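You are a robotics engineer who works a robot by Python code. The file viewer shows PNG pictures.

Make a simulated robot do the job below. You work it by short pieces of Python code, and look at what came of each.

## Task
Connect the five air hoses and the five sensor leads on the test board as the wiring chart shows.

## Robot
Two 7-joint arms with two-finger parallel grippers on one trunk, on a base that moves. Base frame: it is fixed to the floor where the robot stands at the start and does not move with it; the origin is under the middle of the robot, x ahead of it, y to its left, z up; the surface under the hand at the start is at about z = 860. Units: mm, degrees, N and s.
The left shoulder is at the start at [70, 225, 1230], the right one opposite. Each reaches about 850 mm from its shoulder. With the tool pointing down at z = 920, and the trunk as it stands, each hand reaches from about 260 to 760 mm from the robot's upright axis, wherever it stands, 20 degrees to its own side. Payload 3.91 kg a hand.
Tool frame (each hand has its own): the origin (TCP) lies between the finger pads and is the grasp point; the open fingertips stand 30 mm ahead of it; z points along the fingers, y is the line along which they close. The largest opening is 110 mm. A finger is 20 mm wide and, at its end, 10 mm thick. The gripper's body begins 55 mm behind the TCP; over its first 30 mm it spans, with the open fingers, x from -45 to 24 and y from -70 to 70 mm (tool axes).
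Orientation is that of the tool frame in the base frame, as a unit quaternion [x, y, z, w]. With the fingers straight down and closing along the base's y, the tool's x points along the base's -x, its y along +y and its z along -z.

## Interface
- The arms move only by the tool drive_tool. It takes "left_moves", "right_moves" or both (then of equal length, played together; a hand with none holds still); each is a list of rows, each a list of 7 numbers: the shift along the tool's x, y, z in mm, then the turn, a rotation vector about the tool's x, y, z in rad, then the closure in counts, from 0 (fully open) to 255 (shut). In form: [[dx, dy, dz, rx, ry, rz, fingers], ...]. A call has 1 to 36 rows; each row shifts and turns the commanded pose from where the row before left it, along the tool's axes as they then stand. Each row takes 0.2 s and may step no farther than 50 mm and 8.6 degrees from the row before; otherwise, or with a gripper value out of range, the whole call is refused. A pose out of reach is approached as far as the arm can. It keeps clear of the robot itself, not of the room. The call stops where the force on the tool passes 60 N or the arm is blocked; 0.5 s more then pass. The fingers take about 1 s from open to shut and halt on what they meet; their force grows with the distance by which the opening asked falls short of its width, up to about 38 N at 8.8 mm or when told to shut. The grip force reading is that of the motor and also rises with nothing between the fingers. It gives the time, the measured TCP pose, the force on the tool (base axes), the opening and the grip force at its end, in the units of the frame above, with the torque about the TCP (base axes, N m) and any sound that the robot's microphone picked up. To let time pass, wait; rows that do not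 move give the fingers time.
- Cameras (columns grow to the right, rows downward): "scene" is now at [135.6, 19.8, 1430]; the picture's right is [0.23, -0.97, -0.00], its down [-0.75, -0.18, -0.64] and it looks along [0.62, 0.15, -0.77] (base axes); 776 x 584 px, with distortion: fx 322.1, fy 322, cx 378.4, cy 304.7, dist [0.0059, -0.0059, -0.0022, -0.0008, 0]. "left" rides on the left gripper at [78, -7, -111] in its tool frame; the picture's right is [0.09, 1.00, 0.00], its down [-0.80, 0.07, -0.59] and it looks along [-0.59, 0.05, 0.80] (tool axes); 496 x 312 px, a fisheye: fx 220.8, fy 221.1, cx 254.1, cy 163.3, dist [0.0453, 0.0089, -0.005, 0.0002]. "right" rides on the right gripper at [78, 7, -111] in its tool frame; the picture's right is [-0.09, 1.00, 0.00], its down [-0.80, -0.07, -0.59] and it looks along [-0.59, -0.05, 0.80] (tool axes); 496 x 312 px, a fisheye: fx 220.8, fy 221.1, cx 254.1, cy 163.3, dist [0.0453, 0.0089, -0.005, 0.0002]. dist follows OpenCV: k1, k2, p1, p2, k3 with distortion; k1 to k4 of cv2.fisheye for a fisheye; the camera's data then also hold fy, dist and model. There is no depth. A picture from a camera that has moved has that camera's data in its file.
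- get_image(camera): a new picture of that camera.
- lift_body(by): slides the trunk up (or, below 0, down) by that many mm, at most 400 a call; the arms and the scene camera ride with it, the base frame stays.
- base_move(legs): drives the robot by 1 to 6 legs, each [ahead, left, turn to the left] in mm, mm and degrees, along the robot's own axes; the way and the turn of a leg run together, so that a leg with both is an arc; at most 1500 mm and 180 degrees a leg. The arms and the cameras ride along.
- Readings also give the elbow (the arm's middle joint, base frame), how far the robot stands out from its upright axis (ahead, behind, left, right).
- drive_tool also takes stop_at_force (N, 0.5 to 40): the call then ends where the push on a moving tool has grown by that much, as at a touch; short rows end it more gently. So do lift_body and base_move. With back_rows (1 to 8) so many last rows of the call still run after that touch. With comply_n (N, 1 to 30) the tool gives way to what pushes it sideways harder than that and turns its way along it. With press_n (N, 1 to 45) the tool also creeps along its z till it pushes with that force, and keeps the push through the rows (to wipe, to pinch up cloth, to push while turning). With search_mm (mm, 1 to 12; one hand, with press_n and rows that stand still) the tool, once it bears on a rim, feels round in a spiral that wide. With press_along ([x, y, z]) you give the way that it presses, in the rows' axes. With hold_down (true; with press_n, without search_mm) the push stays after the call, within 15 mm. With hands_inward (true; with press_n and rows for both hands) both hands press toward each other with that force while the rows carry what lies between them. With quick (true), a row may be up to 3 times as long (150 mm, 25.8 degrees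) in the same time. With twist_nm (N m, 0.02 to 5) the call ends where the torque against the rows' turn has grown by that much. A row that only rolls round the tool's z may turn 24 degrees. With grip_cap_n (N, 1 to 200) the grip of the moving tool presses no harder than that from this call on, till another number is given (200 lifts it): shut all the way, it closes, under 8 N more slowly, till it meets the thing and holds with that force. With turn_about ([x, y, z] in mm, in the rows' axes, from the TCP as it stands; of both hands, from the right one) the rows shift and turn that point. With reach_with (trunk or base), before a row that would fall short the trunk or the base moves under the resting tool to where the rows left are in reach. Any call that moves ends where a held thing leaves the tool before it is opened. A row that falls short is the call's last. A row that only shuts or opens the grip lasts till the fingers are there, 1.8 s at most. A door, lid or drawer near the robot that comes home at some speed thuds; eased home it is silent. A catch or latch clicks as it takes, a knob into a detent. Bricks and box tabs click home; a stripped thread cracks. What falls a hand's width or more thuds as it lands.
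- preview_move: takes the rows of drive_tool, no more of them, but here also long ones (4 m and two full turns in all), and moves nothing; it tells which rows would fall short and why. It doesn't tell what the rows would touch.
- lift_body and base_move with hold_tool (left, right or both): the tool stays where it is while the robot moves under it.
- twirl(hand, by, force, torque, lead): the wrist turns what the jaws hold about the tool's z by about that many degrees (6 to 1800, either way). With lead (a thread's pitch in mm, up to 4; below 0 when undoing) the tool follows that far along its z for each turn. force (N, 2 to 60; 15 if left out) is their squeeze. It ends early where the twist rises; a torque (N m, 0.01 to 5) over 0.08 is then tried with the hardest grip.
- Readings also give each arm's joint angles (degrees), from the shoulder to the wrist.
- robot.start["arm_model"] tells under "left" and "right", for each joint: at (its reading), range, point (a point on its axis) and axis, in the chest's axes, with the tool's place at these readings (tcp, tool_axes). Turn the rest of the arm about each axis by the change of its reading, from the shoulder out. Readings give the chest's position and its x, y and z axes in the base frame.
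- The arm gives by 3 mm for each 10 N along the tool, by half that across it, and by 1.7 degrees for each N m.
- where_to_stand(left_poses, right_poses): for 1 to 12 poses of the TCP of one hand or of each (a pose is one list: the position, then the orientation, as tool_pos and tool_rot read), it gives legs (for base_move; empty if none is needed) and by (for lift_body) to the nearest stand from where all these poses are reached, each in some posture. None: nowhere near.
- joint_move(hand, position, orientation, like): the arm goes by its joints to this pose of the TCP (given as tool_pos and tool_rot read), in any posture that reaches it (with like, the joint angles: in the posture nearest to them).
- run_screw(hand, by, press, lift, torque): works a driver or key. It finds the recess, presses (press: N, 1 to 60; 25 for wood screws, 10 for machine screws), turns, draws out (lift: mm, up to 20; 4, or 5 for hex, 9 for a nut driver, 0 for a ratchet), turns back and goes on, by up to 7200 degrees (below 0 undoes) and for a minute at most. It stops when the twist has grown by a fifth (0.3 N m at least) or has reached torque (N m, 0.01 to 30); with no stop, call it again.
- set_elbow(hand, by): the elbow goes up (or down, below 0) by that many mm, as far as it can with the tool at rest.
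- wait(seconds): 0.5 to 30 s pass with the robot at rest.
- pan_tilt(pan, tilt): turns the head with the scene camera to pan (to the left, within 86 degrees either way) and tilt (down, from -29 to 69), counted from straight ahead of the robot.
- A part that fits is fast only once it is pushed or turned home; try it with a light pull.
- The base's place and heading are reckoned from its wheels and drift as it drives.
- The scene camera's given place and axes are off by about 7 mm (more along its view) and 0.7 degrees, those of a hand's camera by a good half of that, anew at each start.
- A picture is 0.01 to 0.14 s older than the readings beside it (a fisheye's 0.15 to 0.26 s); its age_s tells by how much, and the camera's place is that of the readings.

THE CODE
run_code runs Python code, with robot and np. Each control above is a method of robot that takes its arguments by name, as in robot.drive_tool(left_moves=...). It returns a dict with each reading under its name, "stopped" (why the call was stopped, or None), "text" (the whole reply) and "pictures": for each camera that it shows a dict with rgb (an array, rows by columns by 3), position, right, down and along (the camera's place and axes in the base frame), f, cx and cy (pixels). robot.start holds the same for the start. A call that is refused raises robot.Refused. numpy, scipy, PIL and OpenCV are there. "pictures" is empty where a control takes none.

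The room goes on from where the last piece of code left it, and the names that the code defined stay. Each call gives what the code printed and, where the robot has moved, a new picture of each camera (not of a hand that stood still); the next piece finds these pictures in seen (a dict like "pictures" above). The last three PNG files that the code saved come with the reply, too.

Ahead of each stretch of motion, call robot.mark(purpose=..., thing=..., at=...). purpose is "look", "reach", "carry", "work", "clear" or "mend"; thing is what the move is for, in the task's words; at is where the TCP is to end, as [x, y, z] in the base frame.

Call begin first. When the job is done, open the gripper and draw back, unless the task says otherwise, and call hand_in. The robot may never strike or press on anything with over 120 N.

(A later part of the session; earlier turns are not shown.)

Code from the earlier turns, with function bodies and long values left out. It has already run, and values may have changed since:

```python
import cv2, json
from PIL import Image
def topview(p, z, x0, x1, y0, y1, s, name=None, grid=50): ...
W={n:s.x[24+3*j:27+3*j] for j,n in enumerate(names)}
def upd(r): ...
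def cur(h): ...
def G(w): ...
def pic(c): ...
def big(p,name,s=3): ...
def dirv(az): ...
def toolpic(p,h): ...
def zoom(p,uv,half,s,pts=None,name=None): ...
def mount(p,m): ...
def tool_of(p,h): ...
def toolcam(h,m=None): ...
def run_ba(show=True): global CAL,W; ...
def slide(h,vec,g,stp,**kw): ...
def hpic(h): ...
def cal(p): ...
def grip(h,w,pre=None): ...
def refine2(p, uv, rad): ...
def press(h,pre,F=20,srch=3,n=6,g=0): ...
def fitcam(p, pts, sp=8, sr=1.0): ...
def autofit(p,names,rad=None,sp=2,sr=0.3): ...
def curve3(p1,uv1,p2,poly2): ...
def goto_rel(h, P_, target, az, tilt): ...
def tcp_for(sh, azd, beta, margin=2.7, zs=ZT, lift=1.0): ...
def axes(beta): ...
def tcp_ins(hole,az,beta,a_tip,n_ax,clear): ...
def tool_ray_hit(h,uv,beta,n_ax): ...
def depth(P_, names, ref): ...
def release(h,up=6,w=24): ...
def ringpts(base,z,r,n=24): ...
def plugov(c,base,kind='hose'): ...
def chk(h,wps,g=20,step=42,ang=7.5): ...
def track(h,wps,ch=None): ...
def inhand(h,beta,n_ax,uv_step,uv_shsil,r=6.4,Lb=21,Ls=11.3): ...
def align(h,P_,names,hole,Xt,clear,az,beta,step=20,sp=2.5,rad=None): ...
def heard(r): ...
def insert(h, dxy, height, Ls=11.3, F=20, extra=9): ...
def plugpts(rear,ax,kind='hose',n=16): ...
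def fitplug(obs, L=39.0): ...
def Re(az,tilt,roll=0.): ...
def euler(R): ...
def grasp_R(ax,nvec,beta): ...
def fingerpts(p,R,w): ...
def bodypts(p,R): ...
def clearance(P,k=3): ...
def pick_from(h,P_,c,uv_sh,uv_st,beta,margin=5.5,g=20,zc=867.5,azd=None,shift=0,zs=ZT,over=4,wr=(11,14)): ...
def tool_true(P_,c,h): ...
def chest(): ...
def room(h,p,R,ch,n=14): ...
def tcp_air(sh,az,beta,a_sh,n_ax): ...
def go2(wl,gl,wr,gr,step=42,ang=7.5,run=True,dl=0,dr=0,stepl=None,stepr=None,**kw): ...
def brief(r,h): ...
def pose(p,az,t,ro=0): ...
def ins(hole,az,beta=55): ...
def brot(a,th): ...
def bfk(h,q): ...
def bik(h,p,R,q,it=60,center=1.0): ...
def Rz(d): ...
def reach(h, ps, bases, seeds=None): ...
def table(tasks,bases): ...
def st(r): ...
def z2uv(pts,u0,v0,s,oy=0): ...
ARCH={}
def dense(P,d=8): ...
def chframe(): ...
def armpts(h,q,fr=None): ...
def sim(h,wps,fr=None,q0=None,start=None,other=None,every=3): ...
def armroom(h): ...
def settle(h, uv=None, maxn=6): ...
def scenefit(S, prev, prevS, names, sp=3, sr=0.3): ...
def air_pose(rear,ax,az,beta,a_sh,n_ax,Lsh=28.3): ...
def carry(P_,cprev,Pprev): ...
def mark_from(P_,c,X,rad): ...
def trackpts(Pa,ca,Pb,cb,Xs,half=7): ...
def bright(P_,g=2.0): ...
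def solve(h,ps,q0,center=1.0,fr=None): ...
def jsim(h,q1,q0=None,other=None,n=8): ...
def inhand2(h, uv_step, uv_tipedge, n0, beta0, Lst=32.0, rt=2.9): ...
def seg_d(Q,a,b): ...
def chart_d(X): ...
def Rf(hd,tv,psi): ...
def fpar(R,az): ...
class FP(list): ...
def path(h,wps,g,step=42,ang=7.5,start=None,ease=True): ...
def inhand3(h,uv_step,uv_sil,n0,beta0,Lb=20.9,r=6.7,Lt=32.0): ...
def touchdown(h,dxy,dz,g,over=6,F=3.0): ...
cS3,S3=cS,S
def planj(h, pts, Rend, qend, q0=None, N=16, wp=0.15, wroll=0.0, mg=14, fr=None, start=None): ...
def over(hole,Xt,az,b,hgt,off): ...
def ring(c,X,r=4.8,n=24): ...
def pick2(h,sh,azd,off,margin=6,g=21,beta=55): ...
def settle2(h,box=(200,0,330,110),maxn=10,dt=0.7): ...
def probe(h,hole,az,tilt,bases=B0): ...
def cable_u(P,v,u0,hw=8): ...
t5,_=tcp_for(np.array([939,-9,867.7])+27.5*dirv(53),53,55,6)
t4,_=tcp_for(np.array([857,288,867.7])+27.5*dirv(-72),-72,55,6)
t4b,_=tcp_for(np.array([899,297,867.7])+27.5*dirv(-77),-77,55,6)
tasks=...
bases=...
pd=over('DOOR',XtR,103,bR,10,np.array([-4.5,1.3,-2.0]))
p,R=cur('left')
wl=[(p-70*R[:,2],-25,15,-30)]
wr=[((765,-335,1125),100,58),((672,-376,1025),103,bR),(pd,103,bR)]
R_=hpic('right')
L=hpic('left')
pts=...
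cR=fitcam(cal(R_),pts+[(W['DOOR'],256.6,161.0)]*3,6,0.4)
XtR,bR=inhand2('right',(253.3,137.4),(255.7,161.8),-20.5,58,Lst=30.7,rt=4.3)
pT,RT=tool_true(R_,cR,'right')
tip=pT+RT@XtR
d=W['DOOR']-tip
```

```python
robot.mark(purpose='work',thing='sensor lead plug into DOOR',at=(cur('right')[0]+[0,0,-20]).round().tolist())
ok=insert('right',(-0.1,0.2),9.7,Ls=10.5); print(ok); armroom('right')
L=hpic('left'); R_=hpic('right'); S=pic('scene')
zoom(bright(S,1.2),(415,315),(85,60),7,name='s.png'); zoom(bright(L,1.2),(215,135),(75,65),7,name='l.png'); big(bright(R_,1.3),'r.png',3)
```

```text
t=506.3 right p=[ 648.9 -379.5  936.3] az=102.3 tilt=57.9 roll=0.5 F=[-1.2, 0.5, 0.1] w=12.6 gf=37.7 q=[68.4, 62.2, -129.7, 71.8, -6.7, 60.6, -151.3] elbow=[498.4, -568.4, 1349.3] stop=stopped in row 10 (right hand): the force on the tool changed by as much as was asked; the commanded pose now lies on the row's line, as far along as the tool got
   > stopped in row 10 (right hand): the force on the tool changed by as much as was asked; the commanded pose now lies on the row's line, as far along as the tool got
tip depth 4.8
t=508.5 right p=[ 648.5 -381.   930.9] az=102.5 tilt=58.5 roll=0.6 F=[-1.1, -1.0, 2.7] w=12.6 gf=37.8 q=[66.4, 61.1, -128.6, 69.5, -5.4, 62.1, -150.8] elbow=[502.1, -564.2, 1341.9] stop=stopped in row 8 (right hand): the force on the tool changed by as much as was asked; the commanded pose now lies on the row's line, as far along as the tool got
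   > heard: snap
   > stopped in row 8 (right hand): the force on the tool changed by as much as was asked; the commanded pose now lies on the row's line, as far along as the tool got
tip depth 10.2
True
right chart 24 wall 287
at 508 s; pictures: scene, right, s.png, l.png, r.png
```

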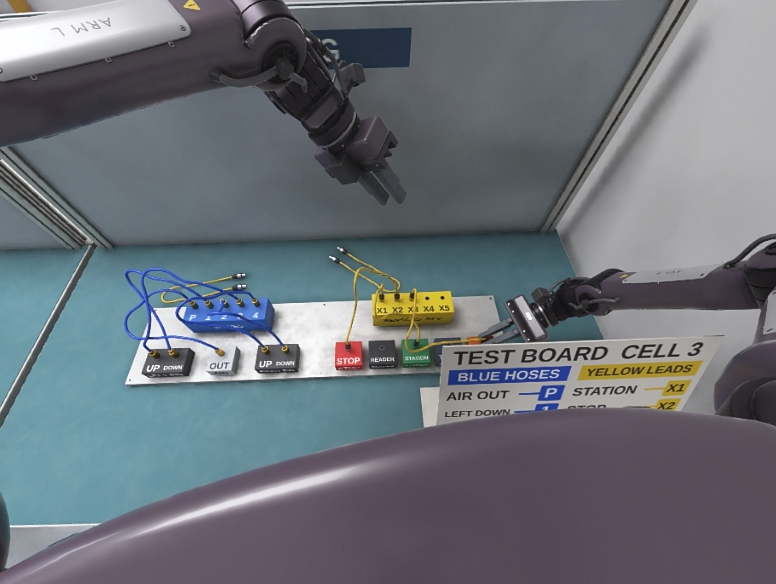

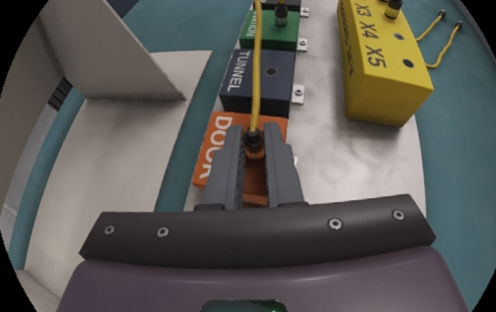

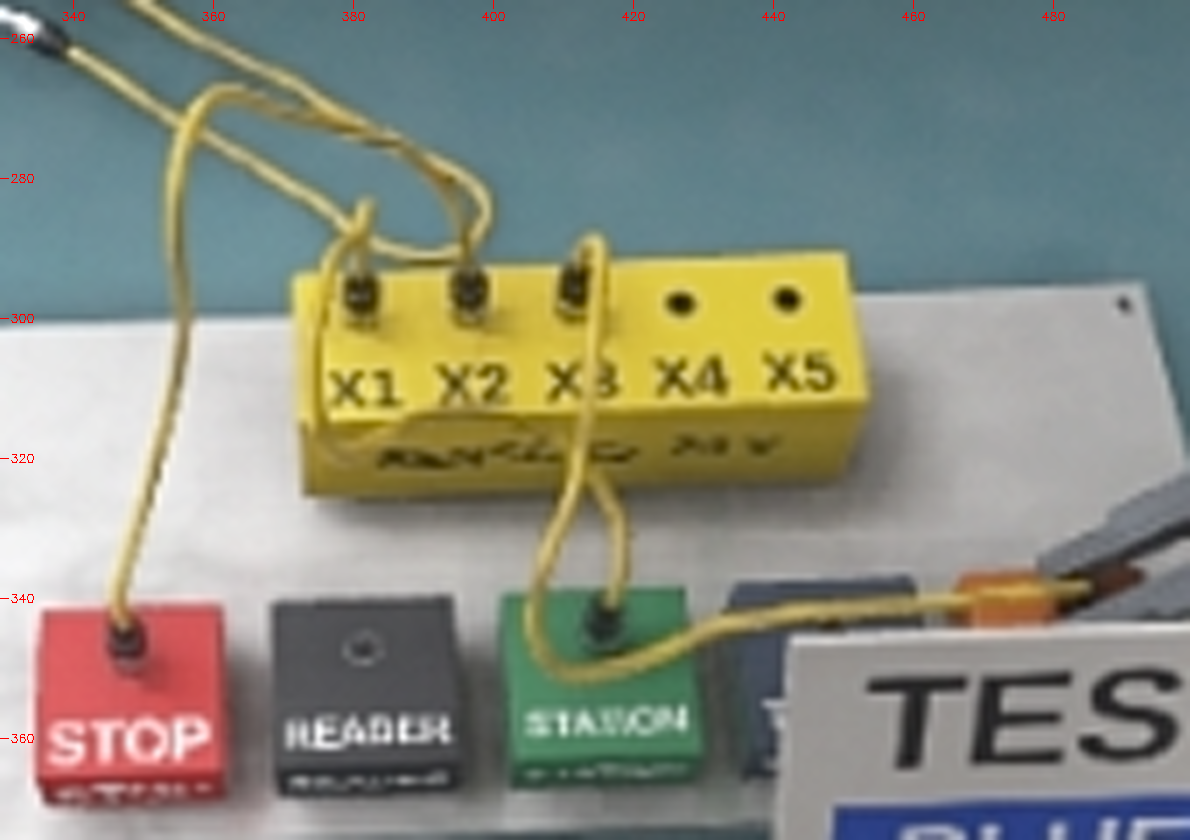

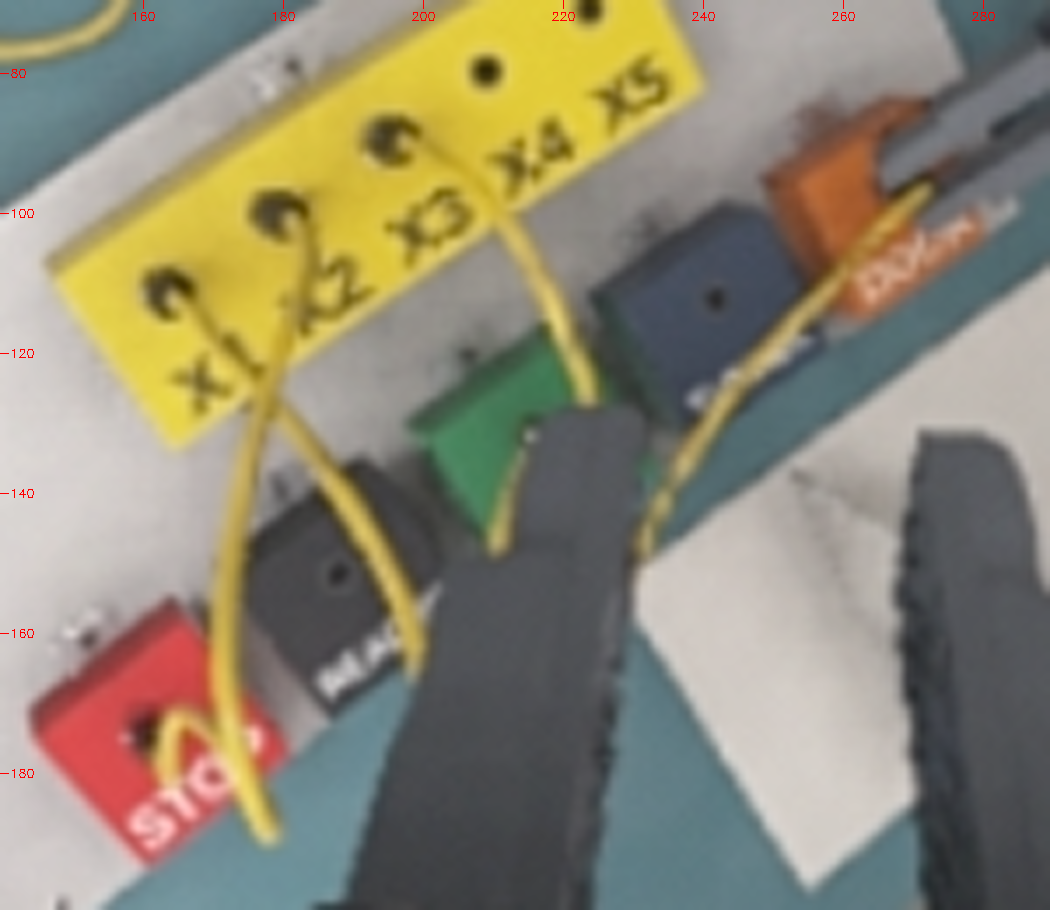

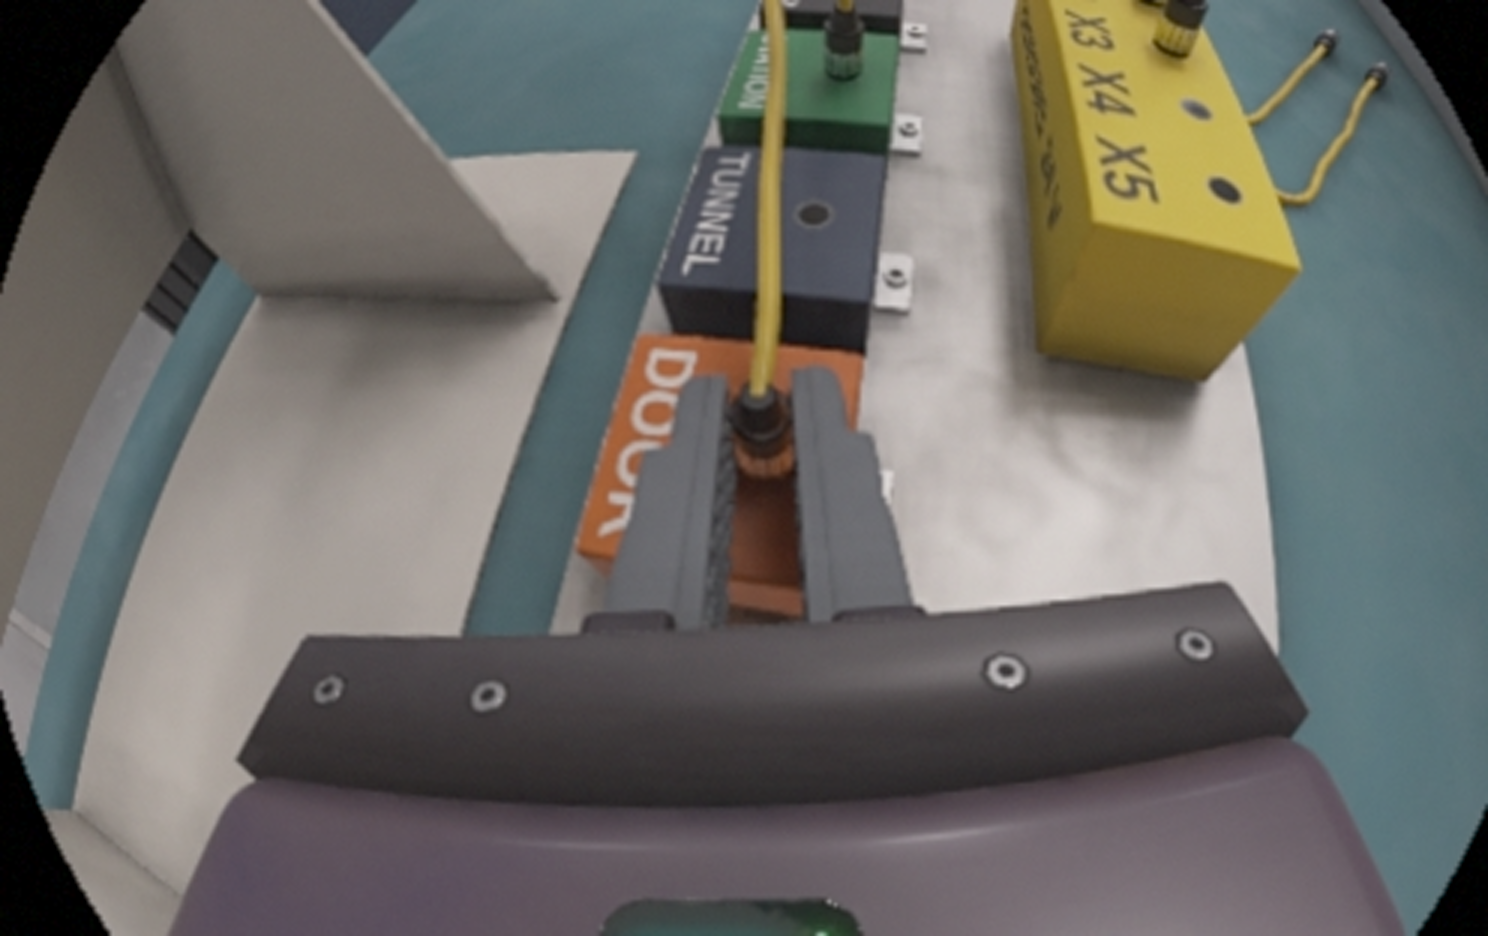

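```python
cS=scenefit(S,cS3,S3,['READER','X4','X5','sFL','sBR'])
cL=fitcam(cal(L),[(W[n],*refine2(L,uv_,3)) for n,uv_ in(('X4',(209,79.7)),('X5',(223.7,71)),('TUNNEL',(241.7,112)),('READER',(187.8,151.4)),('sBM',(96.3,140)),('sBR',(255.3,36)))],4,0.4)
zs=lambda x,y:(330+x/7-.5,255+y/7-.5); zl=lambda x,y:(140+x/7-.5,70+y/7-.5)
p3a=[zs(*u) for u in[(575,275),(582,245),(597,240),(597,300),(590,400),(575,490),(548,550),(532,610),(545,662),(575,677)]]
p3b=[zs(*u) for u in[(575,677),(640,660),(720,625),(850,607),(980,597),(1090,590)]]
p2a=[zs(*u) for u in[(468,275),(460,200),(410,152),(320,115),(230,92),(195,108),(175,170)]]; p2b=[zs(*u) for u in[(230,92),(195,108),(175,170),(178,260),(186,320),(165,430),(135,550),(120,615)]]
A3=[curve3(cL,zl(*u),cS,p3a) for u in[(440,150),(500,215),(555,310),(590,395)]]; B3=[curve3(cL,zl(*u),cS,p3b) for u in[(640,560),(690,455),(760,355),(850,265)]]
A2=[curve3(cL,zl(*u),cS,p2a) for u in[(312,240),(280,360),(240,510),(225,650),(240,770)]]; B2=[curve3(cL,zl(*u),cS,p2b) for u in[(272,840),(215,740),(180,715),(165,775)]]
for a in A3+B3: print('3',a)
for a in A2+B2: print('2',a)
```

```text
cam fix [ 1.69 -2.99 -5.68  0.42 -0.25 -0.42] res [0.9, 0.2, 0.0, 0.2, 0.6]
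  cam fix [-0.18 -1.38 -0.24 -0.    0.01  0.19] res [0.8, 0.1, 0.0, 0.1, 0.3]
  cam fix [ 4.76 -1.64 -0.84  0.24 -0.05  0.09] res [0.1, 0.1, 0.3, 0.3, 0.2, 0.5]
3 (array([ 758., -207.,  965.]), np.float64(0.1))
3 (array([ 742., -203., 1001.]), np.float64(0.1))
3 (array([ 723., -195., 1034.]), np.float64(0.0))
3 (array([ 693., -196., 1016.]), np.float64(0.2))
3 (array([ 616., -198.,  960.]), np.float64(0.1))
3 (array([ 631., -231.,  951.]), np.float64(0.1))
3 (array([ 641., -272.,  942.]), np.float64(0.1))
3 (array([ 646., -318.,  935.]), np.float64(0.2))
2 (array([ 759., -163.,  975.]), np.float64(0.0))
2 (array([ 756., -132., 1053.]), np.float64(0.1))
2 (array([ 744., -106., 1085.]), np.float64(0.0))
2 (array([ 731.,  -89., 1106.]), np.float64(0.2))
2 (array([ 709.,  -76., 1104.]), np.float64(0.5))
2 (array([ 653.,  -64., 1029.]), np.float64(0.1))
2 (array([ 682.,  -68., 1024.]), np.float64(0.2))
2 (array([682., -63., 997.]), np.float64(0.0))
2 (array([649., -42., 946.]), np.float64(1.0))
at 508 s; pictures: none, as the robot has not moved
```

```python
ARCH['L2']=np.array([W['X2']+[0,0,28]]+[a[0] for a in A2]+[[680,-66,1075],[668,-64,1035],[682,-63,997],[649,-42,946],W['STOP']+[0,0,28]],float)
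ARCH['L3']=np.array([W['X3']+[0,0,28],[742,-203,1001],[723,-195,1034],[680,-185,1035],[630,-170,1005],[605,-175,975],[616,-198,960],[631,-231,951],[641,-272,942],[646,-318,935],W['DOOR']+[0,0,28]],float)
ARall=np.vstack([dense(a) for a in ARCH.values()])
def frameof(b): return np.r_[b[:2],b[3]]+Rz(b[2])@np.array([10,1.6,-2]),Rz(b[2])
def table2(tasks,bases):
    print(' '*22+''.join(f'{h[0].upper()+":"+k:>15}' for h,k,v in tasks))
    out=[reach(h,v,bases) for h,k,v in tasks]
    for i,b in enumerate(bases):
        s=f'{str(b):22}'
        for (h,k,v),o in zip(tasks,out):
            Ap=armpts(h,o[4][i],frameof(b))[:27]; da=(np.linalg.norm(Ap[:,None,:3]-ARall[None],axis=2)-Ap[:,None,3]).min()
            s+=f'{o[0][i]:7.0f}/{min(o[1][i],99):3.0f}/{min(da,99):3.0f}'
        print(s)
    return out
tasks=[('right','Y5',(t5,-127,-35)),('left','Y4cab',((876,395,891),-77,0)),('left','Y4plug',(t4b,103,-35)),('right','X4',(ins('X4',90),90,58)),('right','X5',(ins('X5',90),90,58)),('left','READER',(ins('READER',-28),-28,55)),('right','TUN120',(ins('TUNNEL',120),120,56))]
bases=[(x,y,hd,z) for x in(240,270,300) for y,hd in((-90,10),(-50,10),(0,10),(0,18),(50,10),(50,18)) for z in(1400,1350)]
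o=table2(tasks,bases)
```

```text
                                 R:Y5        L:Y4cab       L:Y4plug           R:X4           R:X5       L:READER       R:TUN120
(240, -90, 10, 1400)       11/ 53/ 11    -99/ 99/ 99   -113/ 99/ -9     34/ 66/ 99     33/ 65/ 99     36/ 99/ 69     11/ 35/ 42
(240, -90, 10, 1350)       32/ 39/ 20   -122/ 99/ 99    -83/ 99/-44     33/ 44/ 99     30/ 43/ 99     35/ 99/ 69      8/ 13/ 42
(240, -50, 10, 1400)       23/ 61/ 18   -105/ 99/ 99   -134/ 99/-28     32/ 65/ 99     31/ 64/ 99     34/ 99/ 69     11/ 45/ 42
(240, -50, 10, 1350)       39/ 40/ 21    -85/ 99/-33    -99/ 99/  5     30/ 42/ 99     27/ 43/ 99     32/ 99/ 69     10/ 28/ 42
(240, 0, 10, 1400)         32/ 64/ 19    -87/ 99/-39   -131/ 99/-26     30/ 64/ 99     26/ 64/ 99     30/ 99/ 69     11/ 57/ 42
(240, 0, 10, 1350)         47/ 43/ 20    -75/ 99/-23    -73/ 99/ 27     27/ 43/ 99     25/ 45/ 99     30/ 99/ 69      9/ 42/ 42
(240, 0, 18, 1400)         48/ 82/ 27   -194/ 99/-30   -153/ 99/ 71     32/ 77/ 99     32/ 76/ 99     24/ 99/ 69     13/ 65/ 42
(240, 0, 18, 1350)         54/ 49/ 24   -159/ 99/ 45   -117/ 99/-29     25/ 52/ 99     22/ 53/ 99     25/ 99/ 69     10/ 49/ 42
(240, 50, 10, 1400)        37/ 66/ 16    -28/ 99/ 99   -164/ 99/-23     25/ 63/ 99     23/ 59/ 99     21/ 99/ 69     13/ 64/ 42
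(240, 50, 10, 1350)        50/ 44/ 18     -6/ 99/ 12    -25/ 99/ 84     25/ 45/ 99     19/ 47/ 99     21/ 99/ 69     11/ 57/ 42
(240, 50, 18, 1400)        51/ 83/ 25   -178/ 99/-34   -212/ 99/-38     31/ 75/ 99     29/ 70/ 99     16/ 99/ 69     16/ 75/ 42
(240, 50, 18, 1350)        54/ 51/ 22    -54/ 99/ 99   -115/ 99/-38     21/ 53/ 99     21/ 55/ 99     16/ 99/ 69      9/ 65/ 42
(270, -90, 10, 1400)       32/ 74/ 26   -197/ 99/ -3   -133/ 99/-15     32/ 74/ 99     30/ 73/ 99     33/ 99/ 69     12/ 35/ 42
(270, -90, 10, 1350)       39/ 42/ 26    -65/ 99/-31   -140/ 99/-17     31/ 50/ 99     28/ 48/ 99     31/ 99/ 69      6/ 12/ 42
(270, -50, 10, 1400)       39/ 69/ 25    -44/ 99/ 50   -104/ 99/-25     30/ 73/ 99     28/ 73/ 99     31/ 99/ 69     12/ 46/ 42
(270, -50, 10, 1350)       46/ 43/ 26     -3/ 99/ -9    -41/ 99/-34     28/ 48/ 99     24/ 48/ 99     28/ 99/ 69     11/ 29/ 42
(270, 0, 10, 1400)         47/ 78/ 26    -13/ 99/ 94    -44/ 99/  9     28/ 73/ 99     28/ 74/ 99     29/ 99/ 69     12/ 59/ 42
(270, 0, 10, 1350)         52/ 44/ 24     22/ 99/-13     -4/ 99/ -4     23/ 48/ 99     20/ 50/ 99     24/ 99/ 67     10/ 42/ 42
(270, 0, 18, 1400)         56/ 88/ 31   -101/ 99/ 99   -182/ 99/ 17     28/ 85/ 99     29/ 85/ 99     25/ 99/ 69     14/ 68/ 42
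(270, 0, 18, 1350)         55/ 61/ 30    -31/ 99/ 43    -55/ 99/ -3     23/ 61/ 99     19/ 61/ 99     25/ 99/ 69     14/ 53/ 42
(270, 50, 10, 1400)        50/ 78/ 25      8/ 99/ 13    -48/ 99/-28     26/ 74/ 99     22/ 73/ 99     20/ 99/ 69     13/ 73/ 42
(270, 50, 10, 1350)        52/ 45/ 22     27/ 99/-11     14/ 99/  2     20/ 51/ 99     19/ 54/ 99     19/ 99/ 63      8/ 58/ 42
(270, 50, 18, 1400)        57/ 78/ 26    -32/ 99/ 99   -107/ 99/ 57     30/ 85/ 99     29/ 85/ 99     17/ 99/ 69     14/ 82/ 42
(270, 50, 18, 1350)        56/ 62/ 28     -7/ 99/ 99    -34/ 99/-20     18/ 60/ 99     14/ 62/ 99     16/ 99/ 69      8/ 66/ 42
(300, -90, 10, 1400)       38/ 78/ 32   -122/ 99/  2    -64/ 99/-27     29/ 78/ 99     27/ 72/ 99     31/ 99/ 69     11/ 36/ 42
(300, -90, 10, 1350)       44/ 52/ 33     20/ 99/-15    -24/ 99/-20     29/ 57/ 99     26/ 55/ 99     27/ 99/ 69      5/ 13/ 42
(300, -50, 10, 1400)       45/ 80/ 32      5/ 99/ 11    -34/ 99/-34     27/ 81/ 99     25/ 81/ 99     28/ 99/ 69     14/ 48/ 42
(300, -50, 10, 1350)       50/ 54/ 32     26/ 99/-17     14/ 99/ -9     26/ 55/ 99     22/ 53/ 99     23/ 99/ 65     10/ 32/ 42
(300, 0, 10, 1400)         52/ 81/ 31     24/ 99/ -3     -4/ 99/ -9     24/ 81/ 99     23/ 82/ 99     26/ 99/ 69     13/ 62/ 42
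(300, 0, 10, 1350)         53/ 55/ 30     32/ 99/-15     21/ 99/  6     21/ 53/ 99     17/ 54/ 99     16/ 99/ 50     12/ 45/ 42
(300, 0, 18, 1400)         58/ 87/ 33    -44/ 99/ 99    -50/ 99/-32     26/ 94/ 99     25/ 94/ 99     26/ 99/ 69     19/ 76/ 42
(300, 0, 18, 1350)         56/ 71/ 36     21/ 99/-12     -7/ 99/-26     23/ 73/ 99     20/ 73/ 99     22/ 99/ 69     16/ 63/ 42
(300, 50, 10, 1400)        56/ 83/ 28     29/ 99/ -1     17/ 99/-13     23/ 82/ 99     23/ 83/ 99     20/ 99/ 69     12/ 76/ 42
(300, 50, 10, 1350)        54/ 56/ 27     29/ 99/-25     29/ 99/ 13     15/ 55/ 99     12/ 59/ 99     16/ 99/ 47      8/ 59/ 42
(300, 50, 18, 1400)        59/ 91/ 32     -5/ 99/ 19    -22/ 99/ -8     25/ 94/ 99     28/ 94/ 99     17/ 99/ 69     15/ 86/ 42
(300, 50, 18, 1350)        55/ 73/ 33     21/ 99/-10     14/ 99/-18     19/ 73/ 99     15/ 73/ 99     15/ 99/ 69     11/ 70/ 42
at 508 s; pictures: none, as the robot has not moved
```

```python
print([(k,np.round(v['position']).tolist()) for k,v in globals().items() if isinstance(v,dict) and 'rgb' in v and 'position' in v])
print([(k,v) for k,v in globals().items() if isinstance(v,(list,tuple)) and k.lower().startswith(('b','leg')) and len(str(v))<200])
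big(robot.start['pictures']['scene'],'s.png',1.6)
im=np.hstack([cv2.resize(robot.start['pictures'][h]['rgb'],None,fx=1.6,fy=1.6) for h in('left','right')]); Image.fromarray(im).save('l.png')
topview(dict(cS,rgb=bright(S,1.2)['rgb']),864,780,1020,-220,520,2.0,name='r.png',grid=20)
```

```text
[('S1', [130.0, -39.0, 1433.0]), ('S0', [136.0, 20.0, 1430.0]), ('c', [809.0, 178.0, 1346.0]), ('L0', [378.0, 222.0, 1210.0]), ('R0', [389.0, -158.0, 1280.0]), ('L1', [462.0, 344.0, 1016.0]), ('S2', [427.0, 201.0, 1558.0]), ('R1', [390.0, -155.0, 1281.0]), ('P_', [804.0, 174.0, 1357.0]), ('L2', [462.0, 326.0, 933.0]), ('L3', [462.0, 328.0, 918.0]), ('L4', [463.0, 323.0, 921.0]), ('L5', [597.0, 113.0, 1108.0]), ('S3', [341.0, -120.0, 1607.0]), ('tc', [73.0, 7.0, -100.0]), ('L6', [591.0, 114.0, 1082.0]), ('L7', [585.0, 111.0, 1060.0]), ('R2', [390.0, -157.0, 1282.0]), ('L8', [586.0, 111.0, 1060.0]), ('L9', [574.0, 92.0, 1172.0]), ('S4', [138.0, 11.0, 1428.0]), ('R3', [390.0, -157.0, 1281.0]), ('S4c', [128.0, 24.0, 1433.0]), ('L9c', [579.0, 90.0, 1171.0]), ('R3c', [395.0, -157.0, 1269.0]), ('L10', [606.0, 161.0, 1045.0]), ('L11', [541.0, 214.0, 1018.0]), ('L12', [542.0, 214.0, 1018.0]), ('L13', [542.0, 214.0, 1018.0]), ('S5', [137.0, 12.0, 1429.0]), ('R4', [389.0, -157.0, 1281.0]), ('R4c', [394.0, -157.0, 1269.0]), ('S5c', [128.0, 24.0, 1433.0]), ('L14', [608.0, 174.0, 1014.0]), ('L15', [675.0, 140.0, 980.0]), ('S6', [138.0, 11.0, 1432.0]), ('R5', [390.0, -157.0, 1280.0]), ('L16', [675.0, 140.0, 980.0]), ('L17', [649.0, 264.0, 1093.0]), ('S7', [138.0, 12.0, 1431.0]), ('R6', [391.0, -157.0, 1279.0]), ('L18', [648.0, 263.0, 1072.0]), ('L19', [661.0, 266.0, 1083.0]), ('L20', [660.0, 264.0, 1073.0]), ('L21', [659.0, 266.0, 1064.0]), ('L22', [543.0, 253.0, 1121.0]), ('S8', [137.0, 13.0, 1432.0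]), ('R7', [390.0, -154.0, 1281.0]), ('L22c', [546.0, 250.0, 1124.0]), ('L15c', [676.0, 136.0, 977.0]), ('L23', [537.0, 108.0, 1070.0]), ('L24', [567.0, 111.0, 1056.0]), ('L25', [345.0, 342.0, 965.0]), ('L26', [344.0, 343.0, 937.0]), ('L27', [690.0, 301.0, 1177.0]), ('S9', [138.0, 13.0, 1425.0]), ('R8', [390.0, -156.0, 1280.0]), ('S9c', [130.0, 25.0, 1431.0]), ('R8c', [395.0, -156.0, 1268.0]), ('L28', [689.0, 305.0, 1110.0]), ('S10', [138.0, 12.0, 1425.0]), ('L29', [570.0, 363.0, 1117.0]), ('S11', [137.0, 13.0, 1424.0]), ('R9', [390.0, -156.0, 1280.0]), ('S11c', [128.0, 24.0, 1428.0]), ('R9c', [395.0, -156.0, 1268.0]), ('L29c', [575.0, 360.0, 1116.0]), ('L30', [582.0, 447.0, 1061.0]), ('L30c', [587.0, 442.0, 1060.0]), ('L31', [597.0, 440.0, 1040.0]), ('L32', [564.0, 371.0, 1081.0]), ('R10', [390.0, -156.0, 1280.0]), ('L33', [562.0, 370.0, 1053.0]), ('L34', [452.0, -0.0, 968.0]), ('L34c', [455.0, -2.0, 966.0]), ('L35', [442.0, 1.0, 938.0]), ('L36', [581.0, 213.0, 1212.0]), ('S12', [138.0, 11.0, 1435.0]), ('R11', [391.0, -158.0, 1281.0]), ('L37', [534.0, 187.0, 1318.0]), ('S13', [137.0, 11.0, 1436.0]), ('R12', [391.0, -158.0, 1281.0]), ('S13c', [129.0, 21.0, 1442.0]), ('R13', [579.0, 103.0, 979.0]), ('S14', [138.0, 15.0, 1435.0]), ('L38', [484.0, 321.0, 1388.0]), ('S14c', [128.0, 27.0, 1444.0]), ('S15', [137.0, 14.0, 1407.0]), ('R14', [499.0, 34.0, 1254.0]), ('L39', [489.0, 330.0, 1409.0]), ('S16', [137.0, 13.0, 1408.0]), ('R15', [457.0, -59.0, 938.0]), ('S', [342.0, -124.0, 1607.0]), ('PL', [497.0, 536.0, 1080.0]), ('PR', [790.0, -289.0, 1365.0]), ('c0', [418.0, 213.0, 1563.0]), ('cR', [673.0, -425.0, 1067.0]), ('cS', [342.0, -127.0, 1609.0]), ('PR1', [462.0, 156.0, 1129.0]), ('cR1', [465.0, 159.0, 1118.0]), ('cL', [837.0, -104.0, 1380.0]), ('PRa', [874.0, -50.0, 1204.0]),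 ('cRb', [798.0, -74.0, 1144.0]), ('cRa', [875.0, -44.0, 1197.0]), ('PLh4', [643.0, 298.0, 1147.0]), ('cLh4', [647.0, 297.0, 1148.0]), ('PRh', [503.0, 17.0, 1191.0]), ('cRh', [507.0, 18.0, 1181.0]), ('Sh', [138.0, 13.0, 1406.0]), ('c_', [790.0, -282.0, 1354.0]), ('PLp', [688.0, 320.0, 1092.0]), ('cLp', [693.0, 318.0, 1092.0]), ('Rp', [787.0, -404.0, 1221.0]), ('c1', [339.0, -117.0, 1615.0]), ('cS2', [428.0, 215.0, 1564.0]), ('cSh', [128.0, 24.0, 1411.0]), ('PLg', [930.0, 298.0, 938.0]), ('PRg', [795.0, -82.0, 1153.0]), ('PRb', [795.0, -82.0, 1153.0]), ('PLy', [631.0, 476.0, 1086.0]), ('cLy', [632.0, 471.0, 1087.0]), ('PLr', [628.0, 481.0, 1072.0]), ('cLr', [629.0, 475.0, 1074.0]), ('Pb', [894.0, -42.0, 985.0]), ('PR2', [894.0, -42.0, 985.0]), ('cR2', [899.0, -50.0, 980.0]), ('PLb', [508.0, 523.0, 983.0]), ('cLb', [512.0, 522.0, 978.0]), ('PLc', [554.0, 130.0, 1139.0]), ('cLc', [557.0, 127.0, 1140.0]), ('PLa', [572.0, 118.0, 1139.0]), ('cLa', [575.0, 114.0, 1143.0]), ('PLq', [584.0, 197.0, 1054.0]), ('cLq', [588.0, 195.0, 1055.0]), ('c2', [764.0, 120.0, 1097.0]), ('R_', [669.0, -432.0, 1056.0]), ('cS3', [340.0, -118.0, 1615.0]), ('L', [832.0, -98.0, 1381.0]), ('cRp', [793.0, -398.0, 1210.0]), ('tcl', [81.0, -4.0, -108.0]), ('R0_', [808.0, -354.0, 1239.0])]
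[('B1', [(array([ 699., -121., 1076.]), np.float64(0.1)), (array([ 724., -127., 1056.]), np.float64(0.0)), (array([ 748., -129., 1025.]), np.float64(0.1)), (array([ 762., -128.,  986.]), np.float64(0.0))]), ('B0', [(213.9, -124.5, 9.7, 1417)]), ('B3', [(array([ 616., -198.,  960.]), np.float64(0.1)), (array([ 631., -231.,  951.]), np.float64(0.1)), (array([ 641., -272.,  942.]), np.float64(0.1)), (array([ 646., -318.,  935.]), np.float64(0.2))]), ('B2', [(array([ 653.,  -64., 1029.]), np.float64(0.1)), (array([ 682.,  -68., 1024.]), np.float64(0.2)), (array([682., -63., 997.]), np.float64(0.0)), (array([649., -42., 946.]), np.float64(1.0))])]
at 508 s; pictures: s.png, l.png, r.png
```

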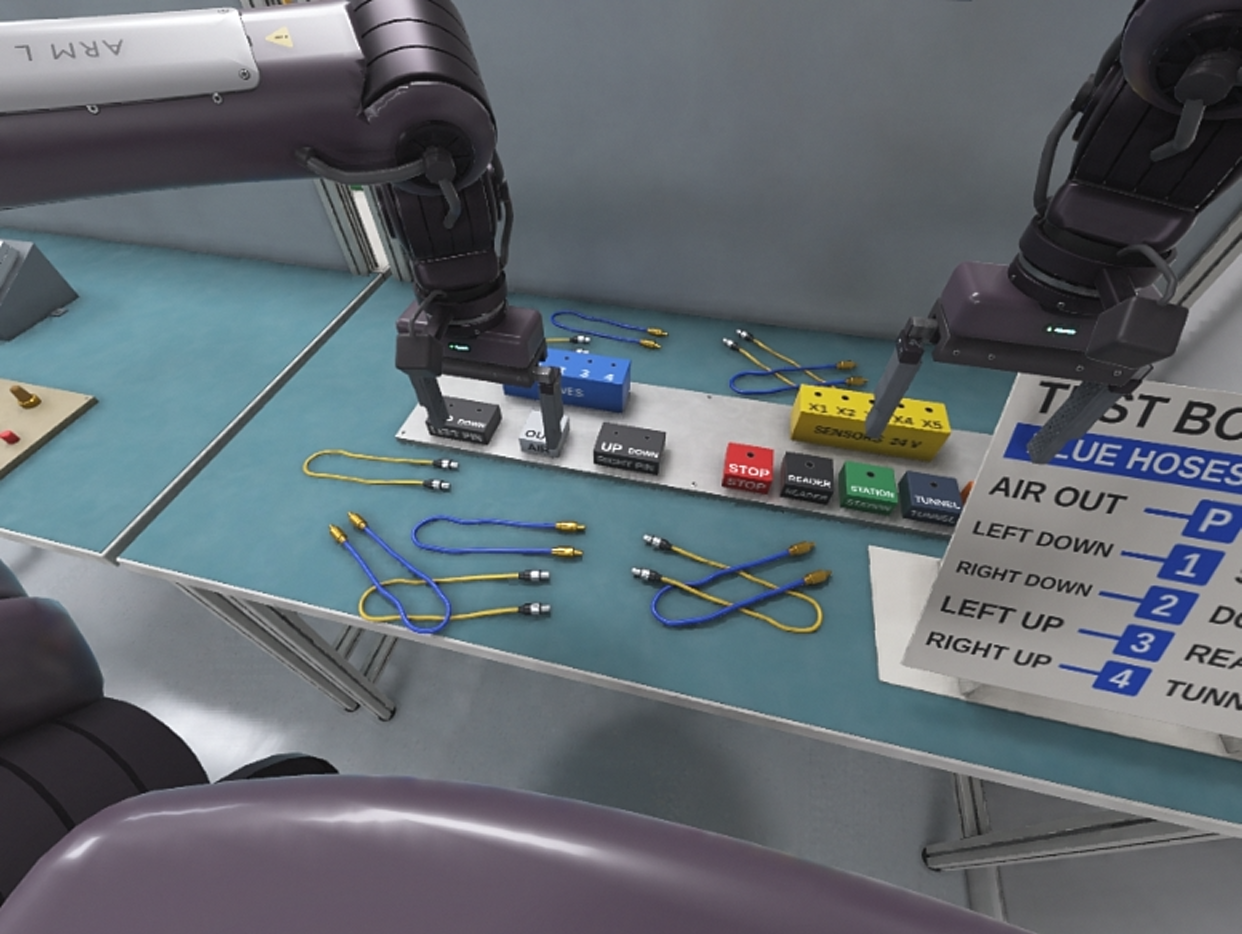

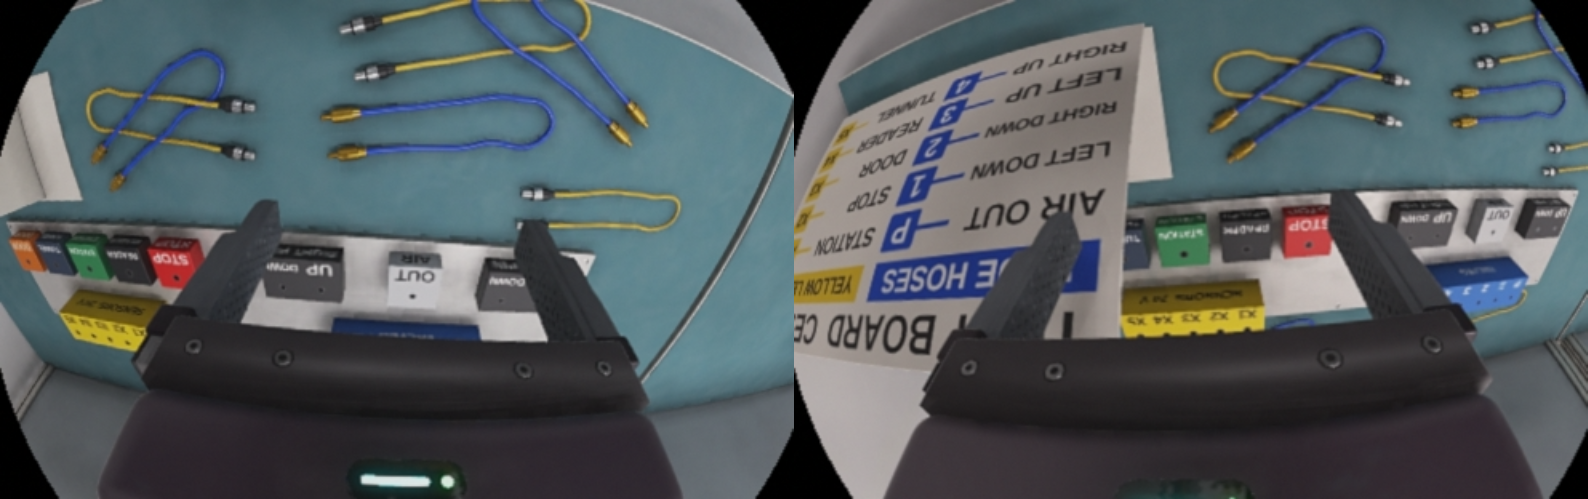

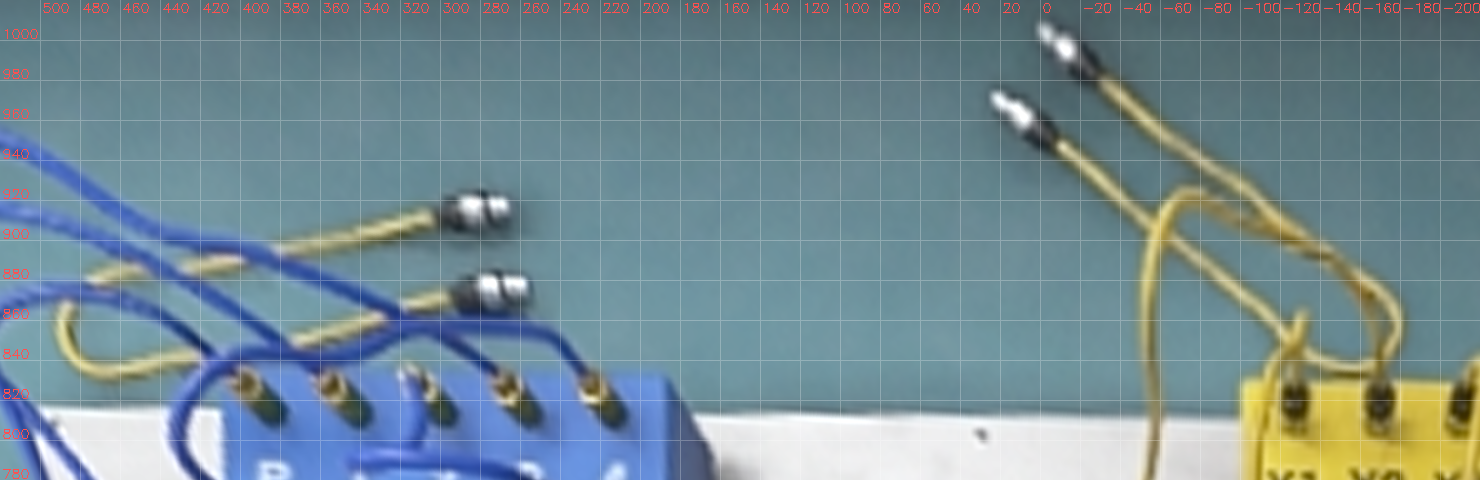

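```python
leg=lambda y:(899-(y-297)*0.19,y,891)
tasks=[('left',f'y{y}t{t}',(leg(y),-79,t)) for y,t in((370,-10),(370,0),(395,-10),(395,0),(395,10),(420,0))]+[('right','TUN120',(ins('TUNNEL',120),120,56)),('left','READER',(ins('READER',-28),-28,55))]
bases=[(x,y,hd,z) for x in(305,) for y,hd in((20,10),(50,10),(80,10),(80,14),(50,4),(80,4),(120,0),(160,-4)) for z in(1440,1410,1380)]
o=table2(tasks,bases)
```

```text
L:y370t-10       L:y370t0     L:y395t-10       L:y395t0      L:y395t10       L:y420t0       R:TUN120       L:READER
(305, 20, 10, 1440)        -3/ 99/  5      6/ 99/ 13     -2/ 99/  5     -2/ 99/ 25    -14/ 99/ 28     -4/ 99/ 20     14/ 81/ 42     25/ 99/ 69
(305, 20, 10, 1410)        25/ 99/ -9     25/ 99/ -5     25/ 99/ -7     24/ 99/  2     21/ 99/ 11     23/ 99/ 11     13/ 71/ 42     25/ 99/ 69
(305, 20, 10, 1380)        30/ 99/-21     31/ 99/-14     32/ 99/-17     29/ 99/ -5     25/ 99/  2     28/ 99/  3     12/ 61/ 42     20/ 99/ 61
(305, 50, 10, 1440)         8/ 99/ 10     17/ 99/  9     13/ 99/  8     17/ 99/ 15     12/ 99/ 26     16/ 99/ 23     15/ 88/ 42     20/ 99/ 69
(305, 50, 10, 1410)        26/ 99/-11     27/ 99/ -4     28/ 99/ -7     27/ 99/  4     24/ 99/ 13     26/ 99/ 14     13/ 80/ 42     20/ 99/ 69
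(305, 50, 10, 1380)        28/ 99/-24     28/ 99/-15     30/ 99/-18     31/ 99/ -4     28/ 99/  1     31/ 99/  1     11/ 70/ 42     18/ 99/ 58
(305, 80, 10, 1440)        14/ 99/  6     20/ 99/  8     18/ 99/  7     21/ 99/ 14     19/ 99/ 24     21/ 99/ 23     19/ 92/ 42     15/ 99/ 69
(305, 80, 10, 1410)        24/ 99/-11     25/ 99/ -3     27/ 99/ -6     28/ 99/  6     26/ 99/ 13     29/ 99/ 14     14/ 88/ 42     15/ 99/ 69
(305, 80, 10, 1380)        25/ 99/-25     26/ 99/-15     28/ 99/-18     28/ 99/-10     29/ 99/  1     30/ 99/ -3     10/ 80/ 42     13/ 99/ 60
(305, 80, 14, 1440)       -15/ 99/ 77     -7/ 99/ 99    -15/ 99/ 12     -5/ 99/ 27     -6/ 99/ 99     -5/ 99/ 78     18/ 97/ 42     13/ 99/ 69
(305, 80, 14, 1410)        16/ 99/ -2     19/ 99/  1     20/ 99/ -1     22/ 99/  8     21/ 99/ 18     23/ 99/ 17     14/ 92/ 42     13/ 99/ 69
(305, 80, 14, 1380)        20/ 99/-18     22/ 99/-10     23/ 99/-13     24/ 99/ -1     24/ 99/  4     26/ 99/  4     11/ 85/ 42     12/ 99/ 69
(305, 50, 4, 1440)         31/ 99/ -6     29/ 99/  2     31/ 99/ -2     28/ 99/ 10     24/ 99/ 20     27/ 99/ 20     15/ 81/ 42     22/ 99/ 69
(305, 50, 4, 1410)         33/ 99/-20     34/ 99/-11     35/ 99/-14     36/ 99/  0     28/ 99/ 13     35/ 99/  7     12/ 74/ 42     21/ 99/ 64
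(305, 50, 4, 1380)         31/ 99/-34     31/ 99/-26     31/ 99/-27     34/ 99/-19     31/ 99/-10     36/ 99/-13     10/ 65/ 42     15/ 99/ 45
(305, 80, 4, 1440)         30/ 99/ -6     31/ 99/  2     32/ 99/ -1     32/ 99/ 11     27/ 99/ 23     31/ 99/ 22     13/ 83/ 42     17/ 99/ 69
(305, 80, 4, 1410)         30/ 99/-21     30/ 99/-12     33/ 99/-14     33/ 99/ -4     34/ 99/  6     35/ 99/  3     15/ 81/ 42     16/ 99/ 64
(305, 80, 4, 1380)         29/ 99/-34     29/ 99/-25     30/ 99/-25     31/ 99/-24     31/ 99/-17     33/ 99/-18     11/ 74/ 42     14/ 99/ 47
(305, 120, 0, 1440)        30/ 99/-11     30/ 99/ -4     32/ 99/ -5     32/ 99/  5     33/ 99/ 13     34/ 99/ 11     15/ 24/ 42     12/ 99/ 69
(305, 120, 0, 1410)        30/ 99/-24     29/ 99/ 45     32/ 99/-16     30/ 99/-14     31/ 99/ 35     32/ 99/ -7     13/ 15/ 42     12/ 99/ 60
(305, 120, 0, 1380)        26/ 99/-34     27/ 99/-32     26/ 99/-33     29/ 99/-31     32/ 99/ 34     29/ 99/-23      8/ 11/ 42     11/ 99/ 43
(305, 160, -4, 1440)       30/ 99/-12     31/ 99/ 51     32/ 99/ -4     32/ 99/ 50     33/ 99/ 37     33/ 99/ 41      6/ 20/ 42      7/ 99/ 69
(305, 160, -4, 1410)       29/ 99/-23     28/ 99/ 53     29/ 99/-20     29/ 99/ 48     34/ 99/ 36     30/ 99/ -8     10/  9/ 42      8/ 99/ 60
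(305, 160, -4, 1380)       24/ 99/-36     26/ 99/-38     24/ 99/-35     26/ 99/-33     34/ 99/ 35     26/ 99/ 39      8/ -0/ 42      8/ 99/ 43
at 508 s; pictures: none, as the robot has not moved
```

```python
tasks=[('right','Y5',(t5,-127,-35)),('left','Y4',(leg(405),-79,8)),('right','X4',(ins('X4',90),90,58)),('right','X5',(ins('X5',90),90,58)),('right','TUN120',(ins('TUNNEL',120),120,56)),('right','TUN115',(ins('TUNNEL',115),115,56)),('left','READER',(ins('READER',-28),-28,55)),('left','READ-40',(ins('READER',-40),-40,55))]
bases=[(x,y,hd,z) for x in(303,) for y,hd in((30,5),(50,5),(50,7),(65,7)) for z in(1438,1425)]
o=table2(tasks,bases)
for (h,k,v),oo in zip(tasks,o): print(k,np.round(oo[4][4]),np.round(oo[3][4]))
tasks=[('right','top',((790,-110,1470),60,48)),('right','top2',((760,-130,1470),90,48)),('left','air',((815,10,1135),-45,58)),('left','air2',((780,-10,1160),-40,58)),('left','slack',((735,-95,1250),-35,52)),('left','cabtop',((815,-200,1400),0,12,-38)),('left','cablow',((758,-235,1213),-25,15,-30)),('right','air',((785,-290,1128),90,58))]
o=table2(tasks,bases[4:5])
for (h,k,v),oo in zip(tasks,o): print(k,np.round(oo[4][0]),np.round(oo[3][0]))
```

```text
R:Y5           L:Y4           R:X4           R:X5       R:TUN120       R:TUN115       L:READER      L:READ-40
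(303, 30, 5, 1438)         43/ 88/ 26     21/ 99/ 20     26/ 88/ 99     23/ 87/ 99     13/ 78/ 42     13/ 63/ 37     26/ 99/ 69     32/ 99/ 54
(303, 30, 5, 1425)         45/ 83/ 26     24/ 99/ 17     26/ 84/ 99     23/ 85/ 99     12/ 74/ 42     13/ 58/ 37     26/ 99/ 69     31/ 99/ 54
(303, 50, 5, 1438)         45/ 96/ 27     23/ 99/ 22     24/ 88/ 99     22/ 86/ 99     14/ 82/ 42     14/ 68/ 37     22/ 99/ 69     29/ 99/ 54
(303, 50, 5, 1425)         48/ 83/ 25     26/ 99/ 18     24/ 85/ 99     21/ 84/ 99     13/ 79/ 42     13/ 64/ 37     22/ 99/ 69     30/ 99/ 54
(303, 50, 7, 1438)         48/ 99/ 29     21/ 99/ 22     25/ 90/ 99     23/ 89/ 99     14/ 84/ 42     14/ 70/ 37     21/ 99/ 69     28/ 99/ 54
(303, 50, 7, 1425)         51/ 88/ 27     24/ 99/ 20     25/ 87/ 99     22/ 87/ 99     13/ 81/ 42     13/ 66/ 37     21/ 99/ 69     29/ 99/ 54
(303, 65, 7, 1438)         49/ 99/ 28     23/ 99/ 23     24/ 90/ 99     22/ 87/ 99     16/ 86/ 42     15/ 73/ 37     19/ 99/ 69     26/ 99/ 54
(303, 65, 7, 1425)         52/ 88/ 26     25/ 99/ 19     24/ 87/ 99     21/ 86/ 99     14/ 84/ 42     14/ 70/ 37     19/ 99/ 69     26/ 99/ 54
Y5 [ 56.  26. -97.  50. -22.   5.  66.] [ 647. -248. 1280.]
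Y4 [ 43.   8.   8.  23. -21. -67. 102.] [ 562.  355. 1236.]
X4 [  62.   64. -122.   65.   -1.   63. -142.] [ 559. -409. 1360.]
X5 [  61.   64. -124.   58.    7.   69. -137.] [ 559. -408. 1354.]
TUN120 [  56.   50. -119.   43.  -70.   71.  138.] [ 598. -358. 1314.]
TUN115 [  52.   54. -110.   45.  -70.   67.  141.] [ 580. -374. 1314.]
READER [  31.   -2. -119.   76.   45.  -50. -129.] [ 501.  275. 1177.]
READ-40 [  34.    5. -115.   82.   33.  -40. -130.] [ 509.  313. 1183.]
                                R:top         R:top2          L:air         L:air2        L:slack       L:cabtop       L:cablow          R:air
(303, 50, 7, 1438)         15/ 99/ 99      8/ 99/ 99     39/ 99/ 99     31/ 99/ 99     24/ 99/ 99      7/ 99/ 99    -63/ 99/ 99      8/ 99/ 99
top [129.  78. -90. 117. -69.  31. -84.] [ 503. -442. 1488.]
top2 [ 139.   74. -105.  105.  -76.   56. -120.] [ 509. -435. 1510.]
air [  65.   31.  -95.  105.  -13.  -30. -102.] [ 575.  448. 1324.]
air2 [ 66.  28. -95. 113. -14. -43. -96.] [ 583.  438. 1326.]
slack [ 98.   1. -96. 110. -57. -42. -31.] [ 647.  303. 1476.]
cabtop [ 122.  -16. -103.   60.  -39.   33.    2.] [ 602.  210. 1584.]
cablow [ 86. -22. -84.  51. -71.  10. -53.] [ 634.  187. 1419.]
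air [  92.   80. -120.   78.  -49.   63. -164.] [ 511. -444. 1429.]
at 508 s; pictures: none, as the robot has not moved
```

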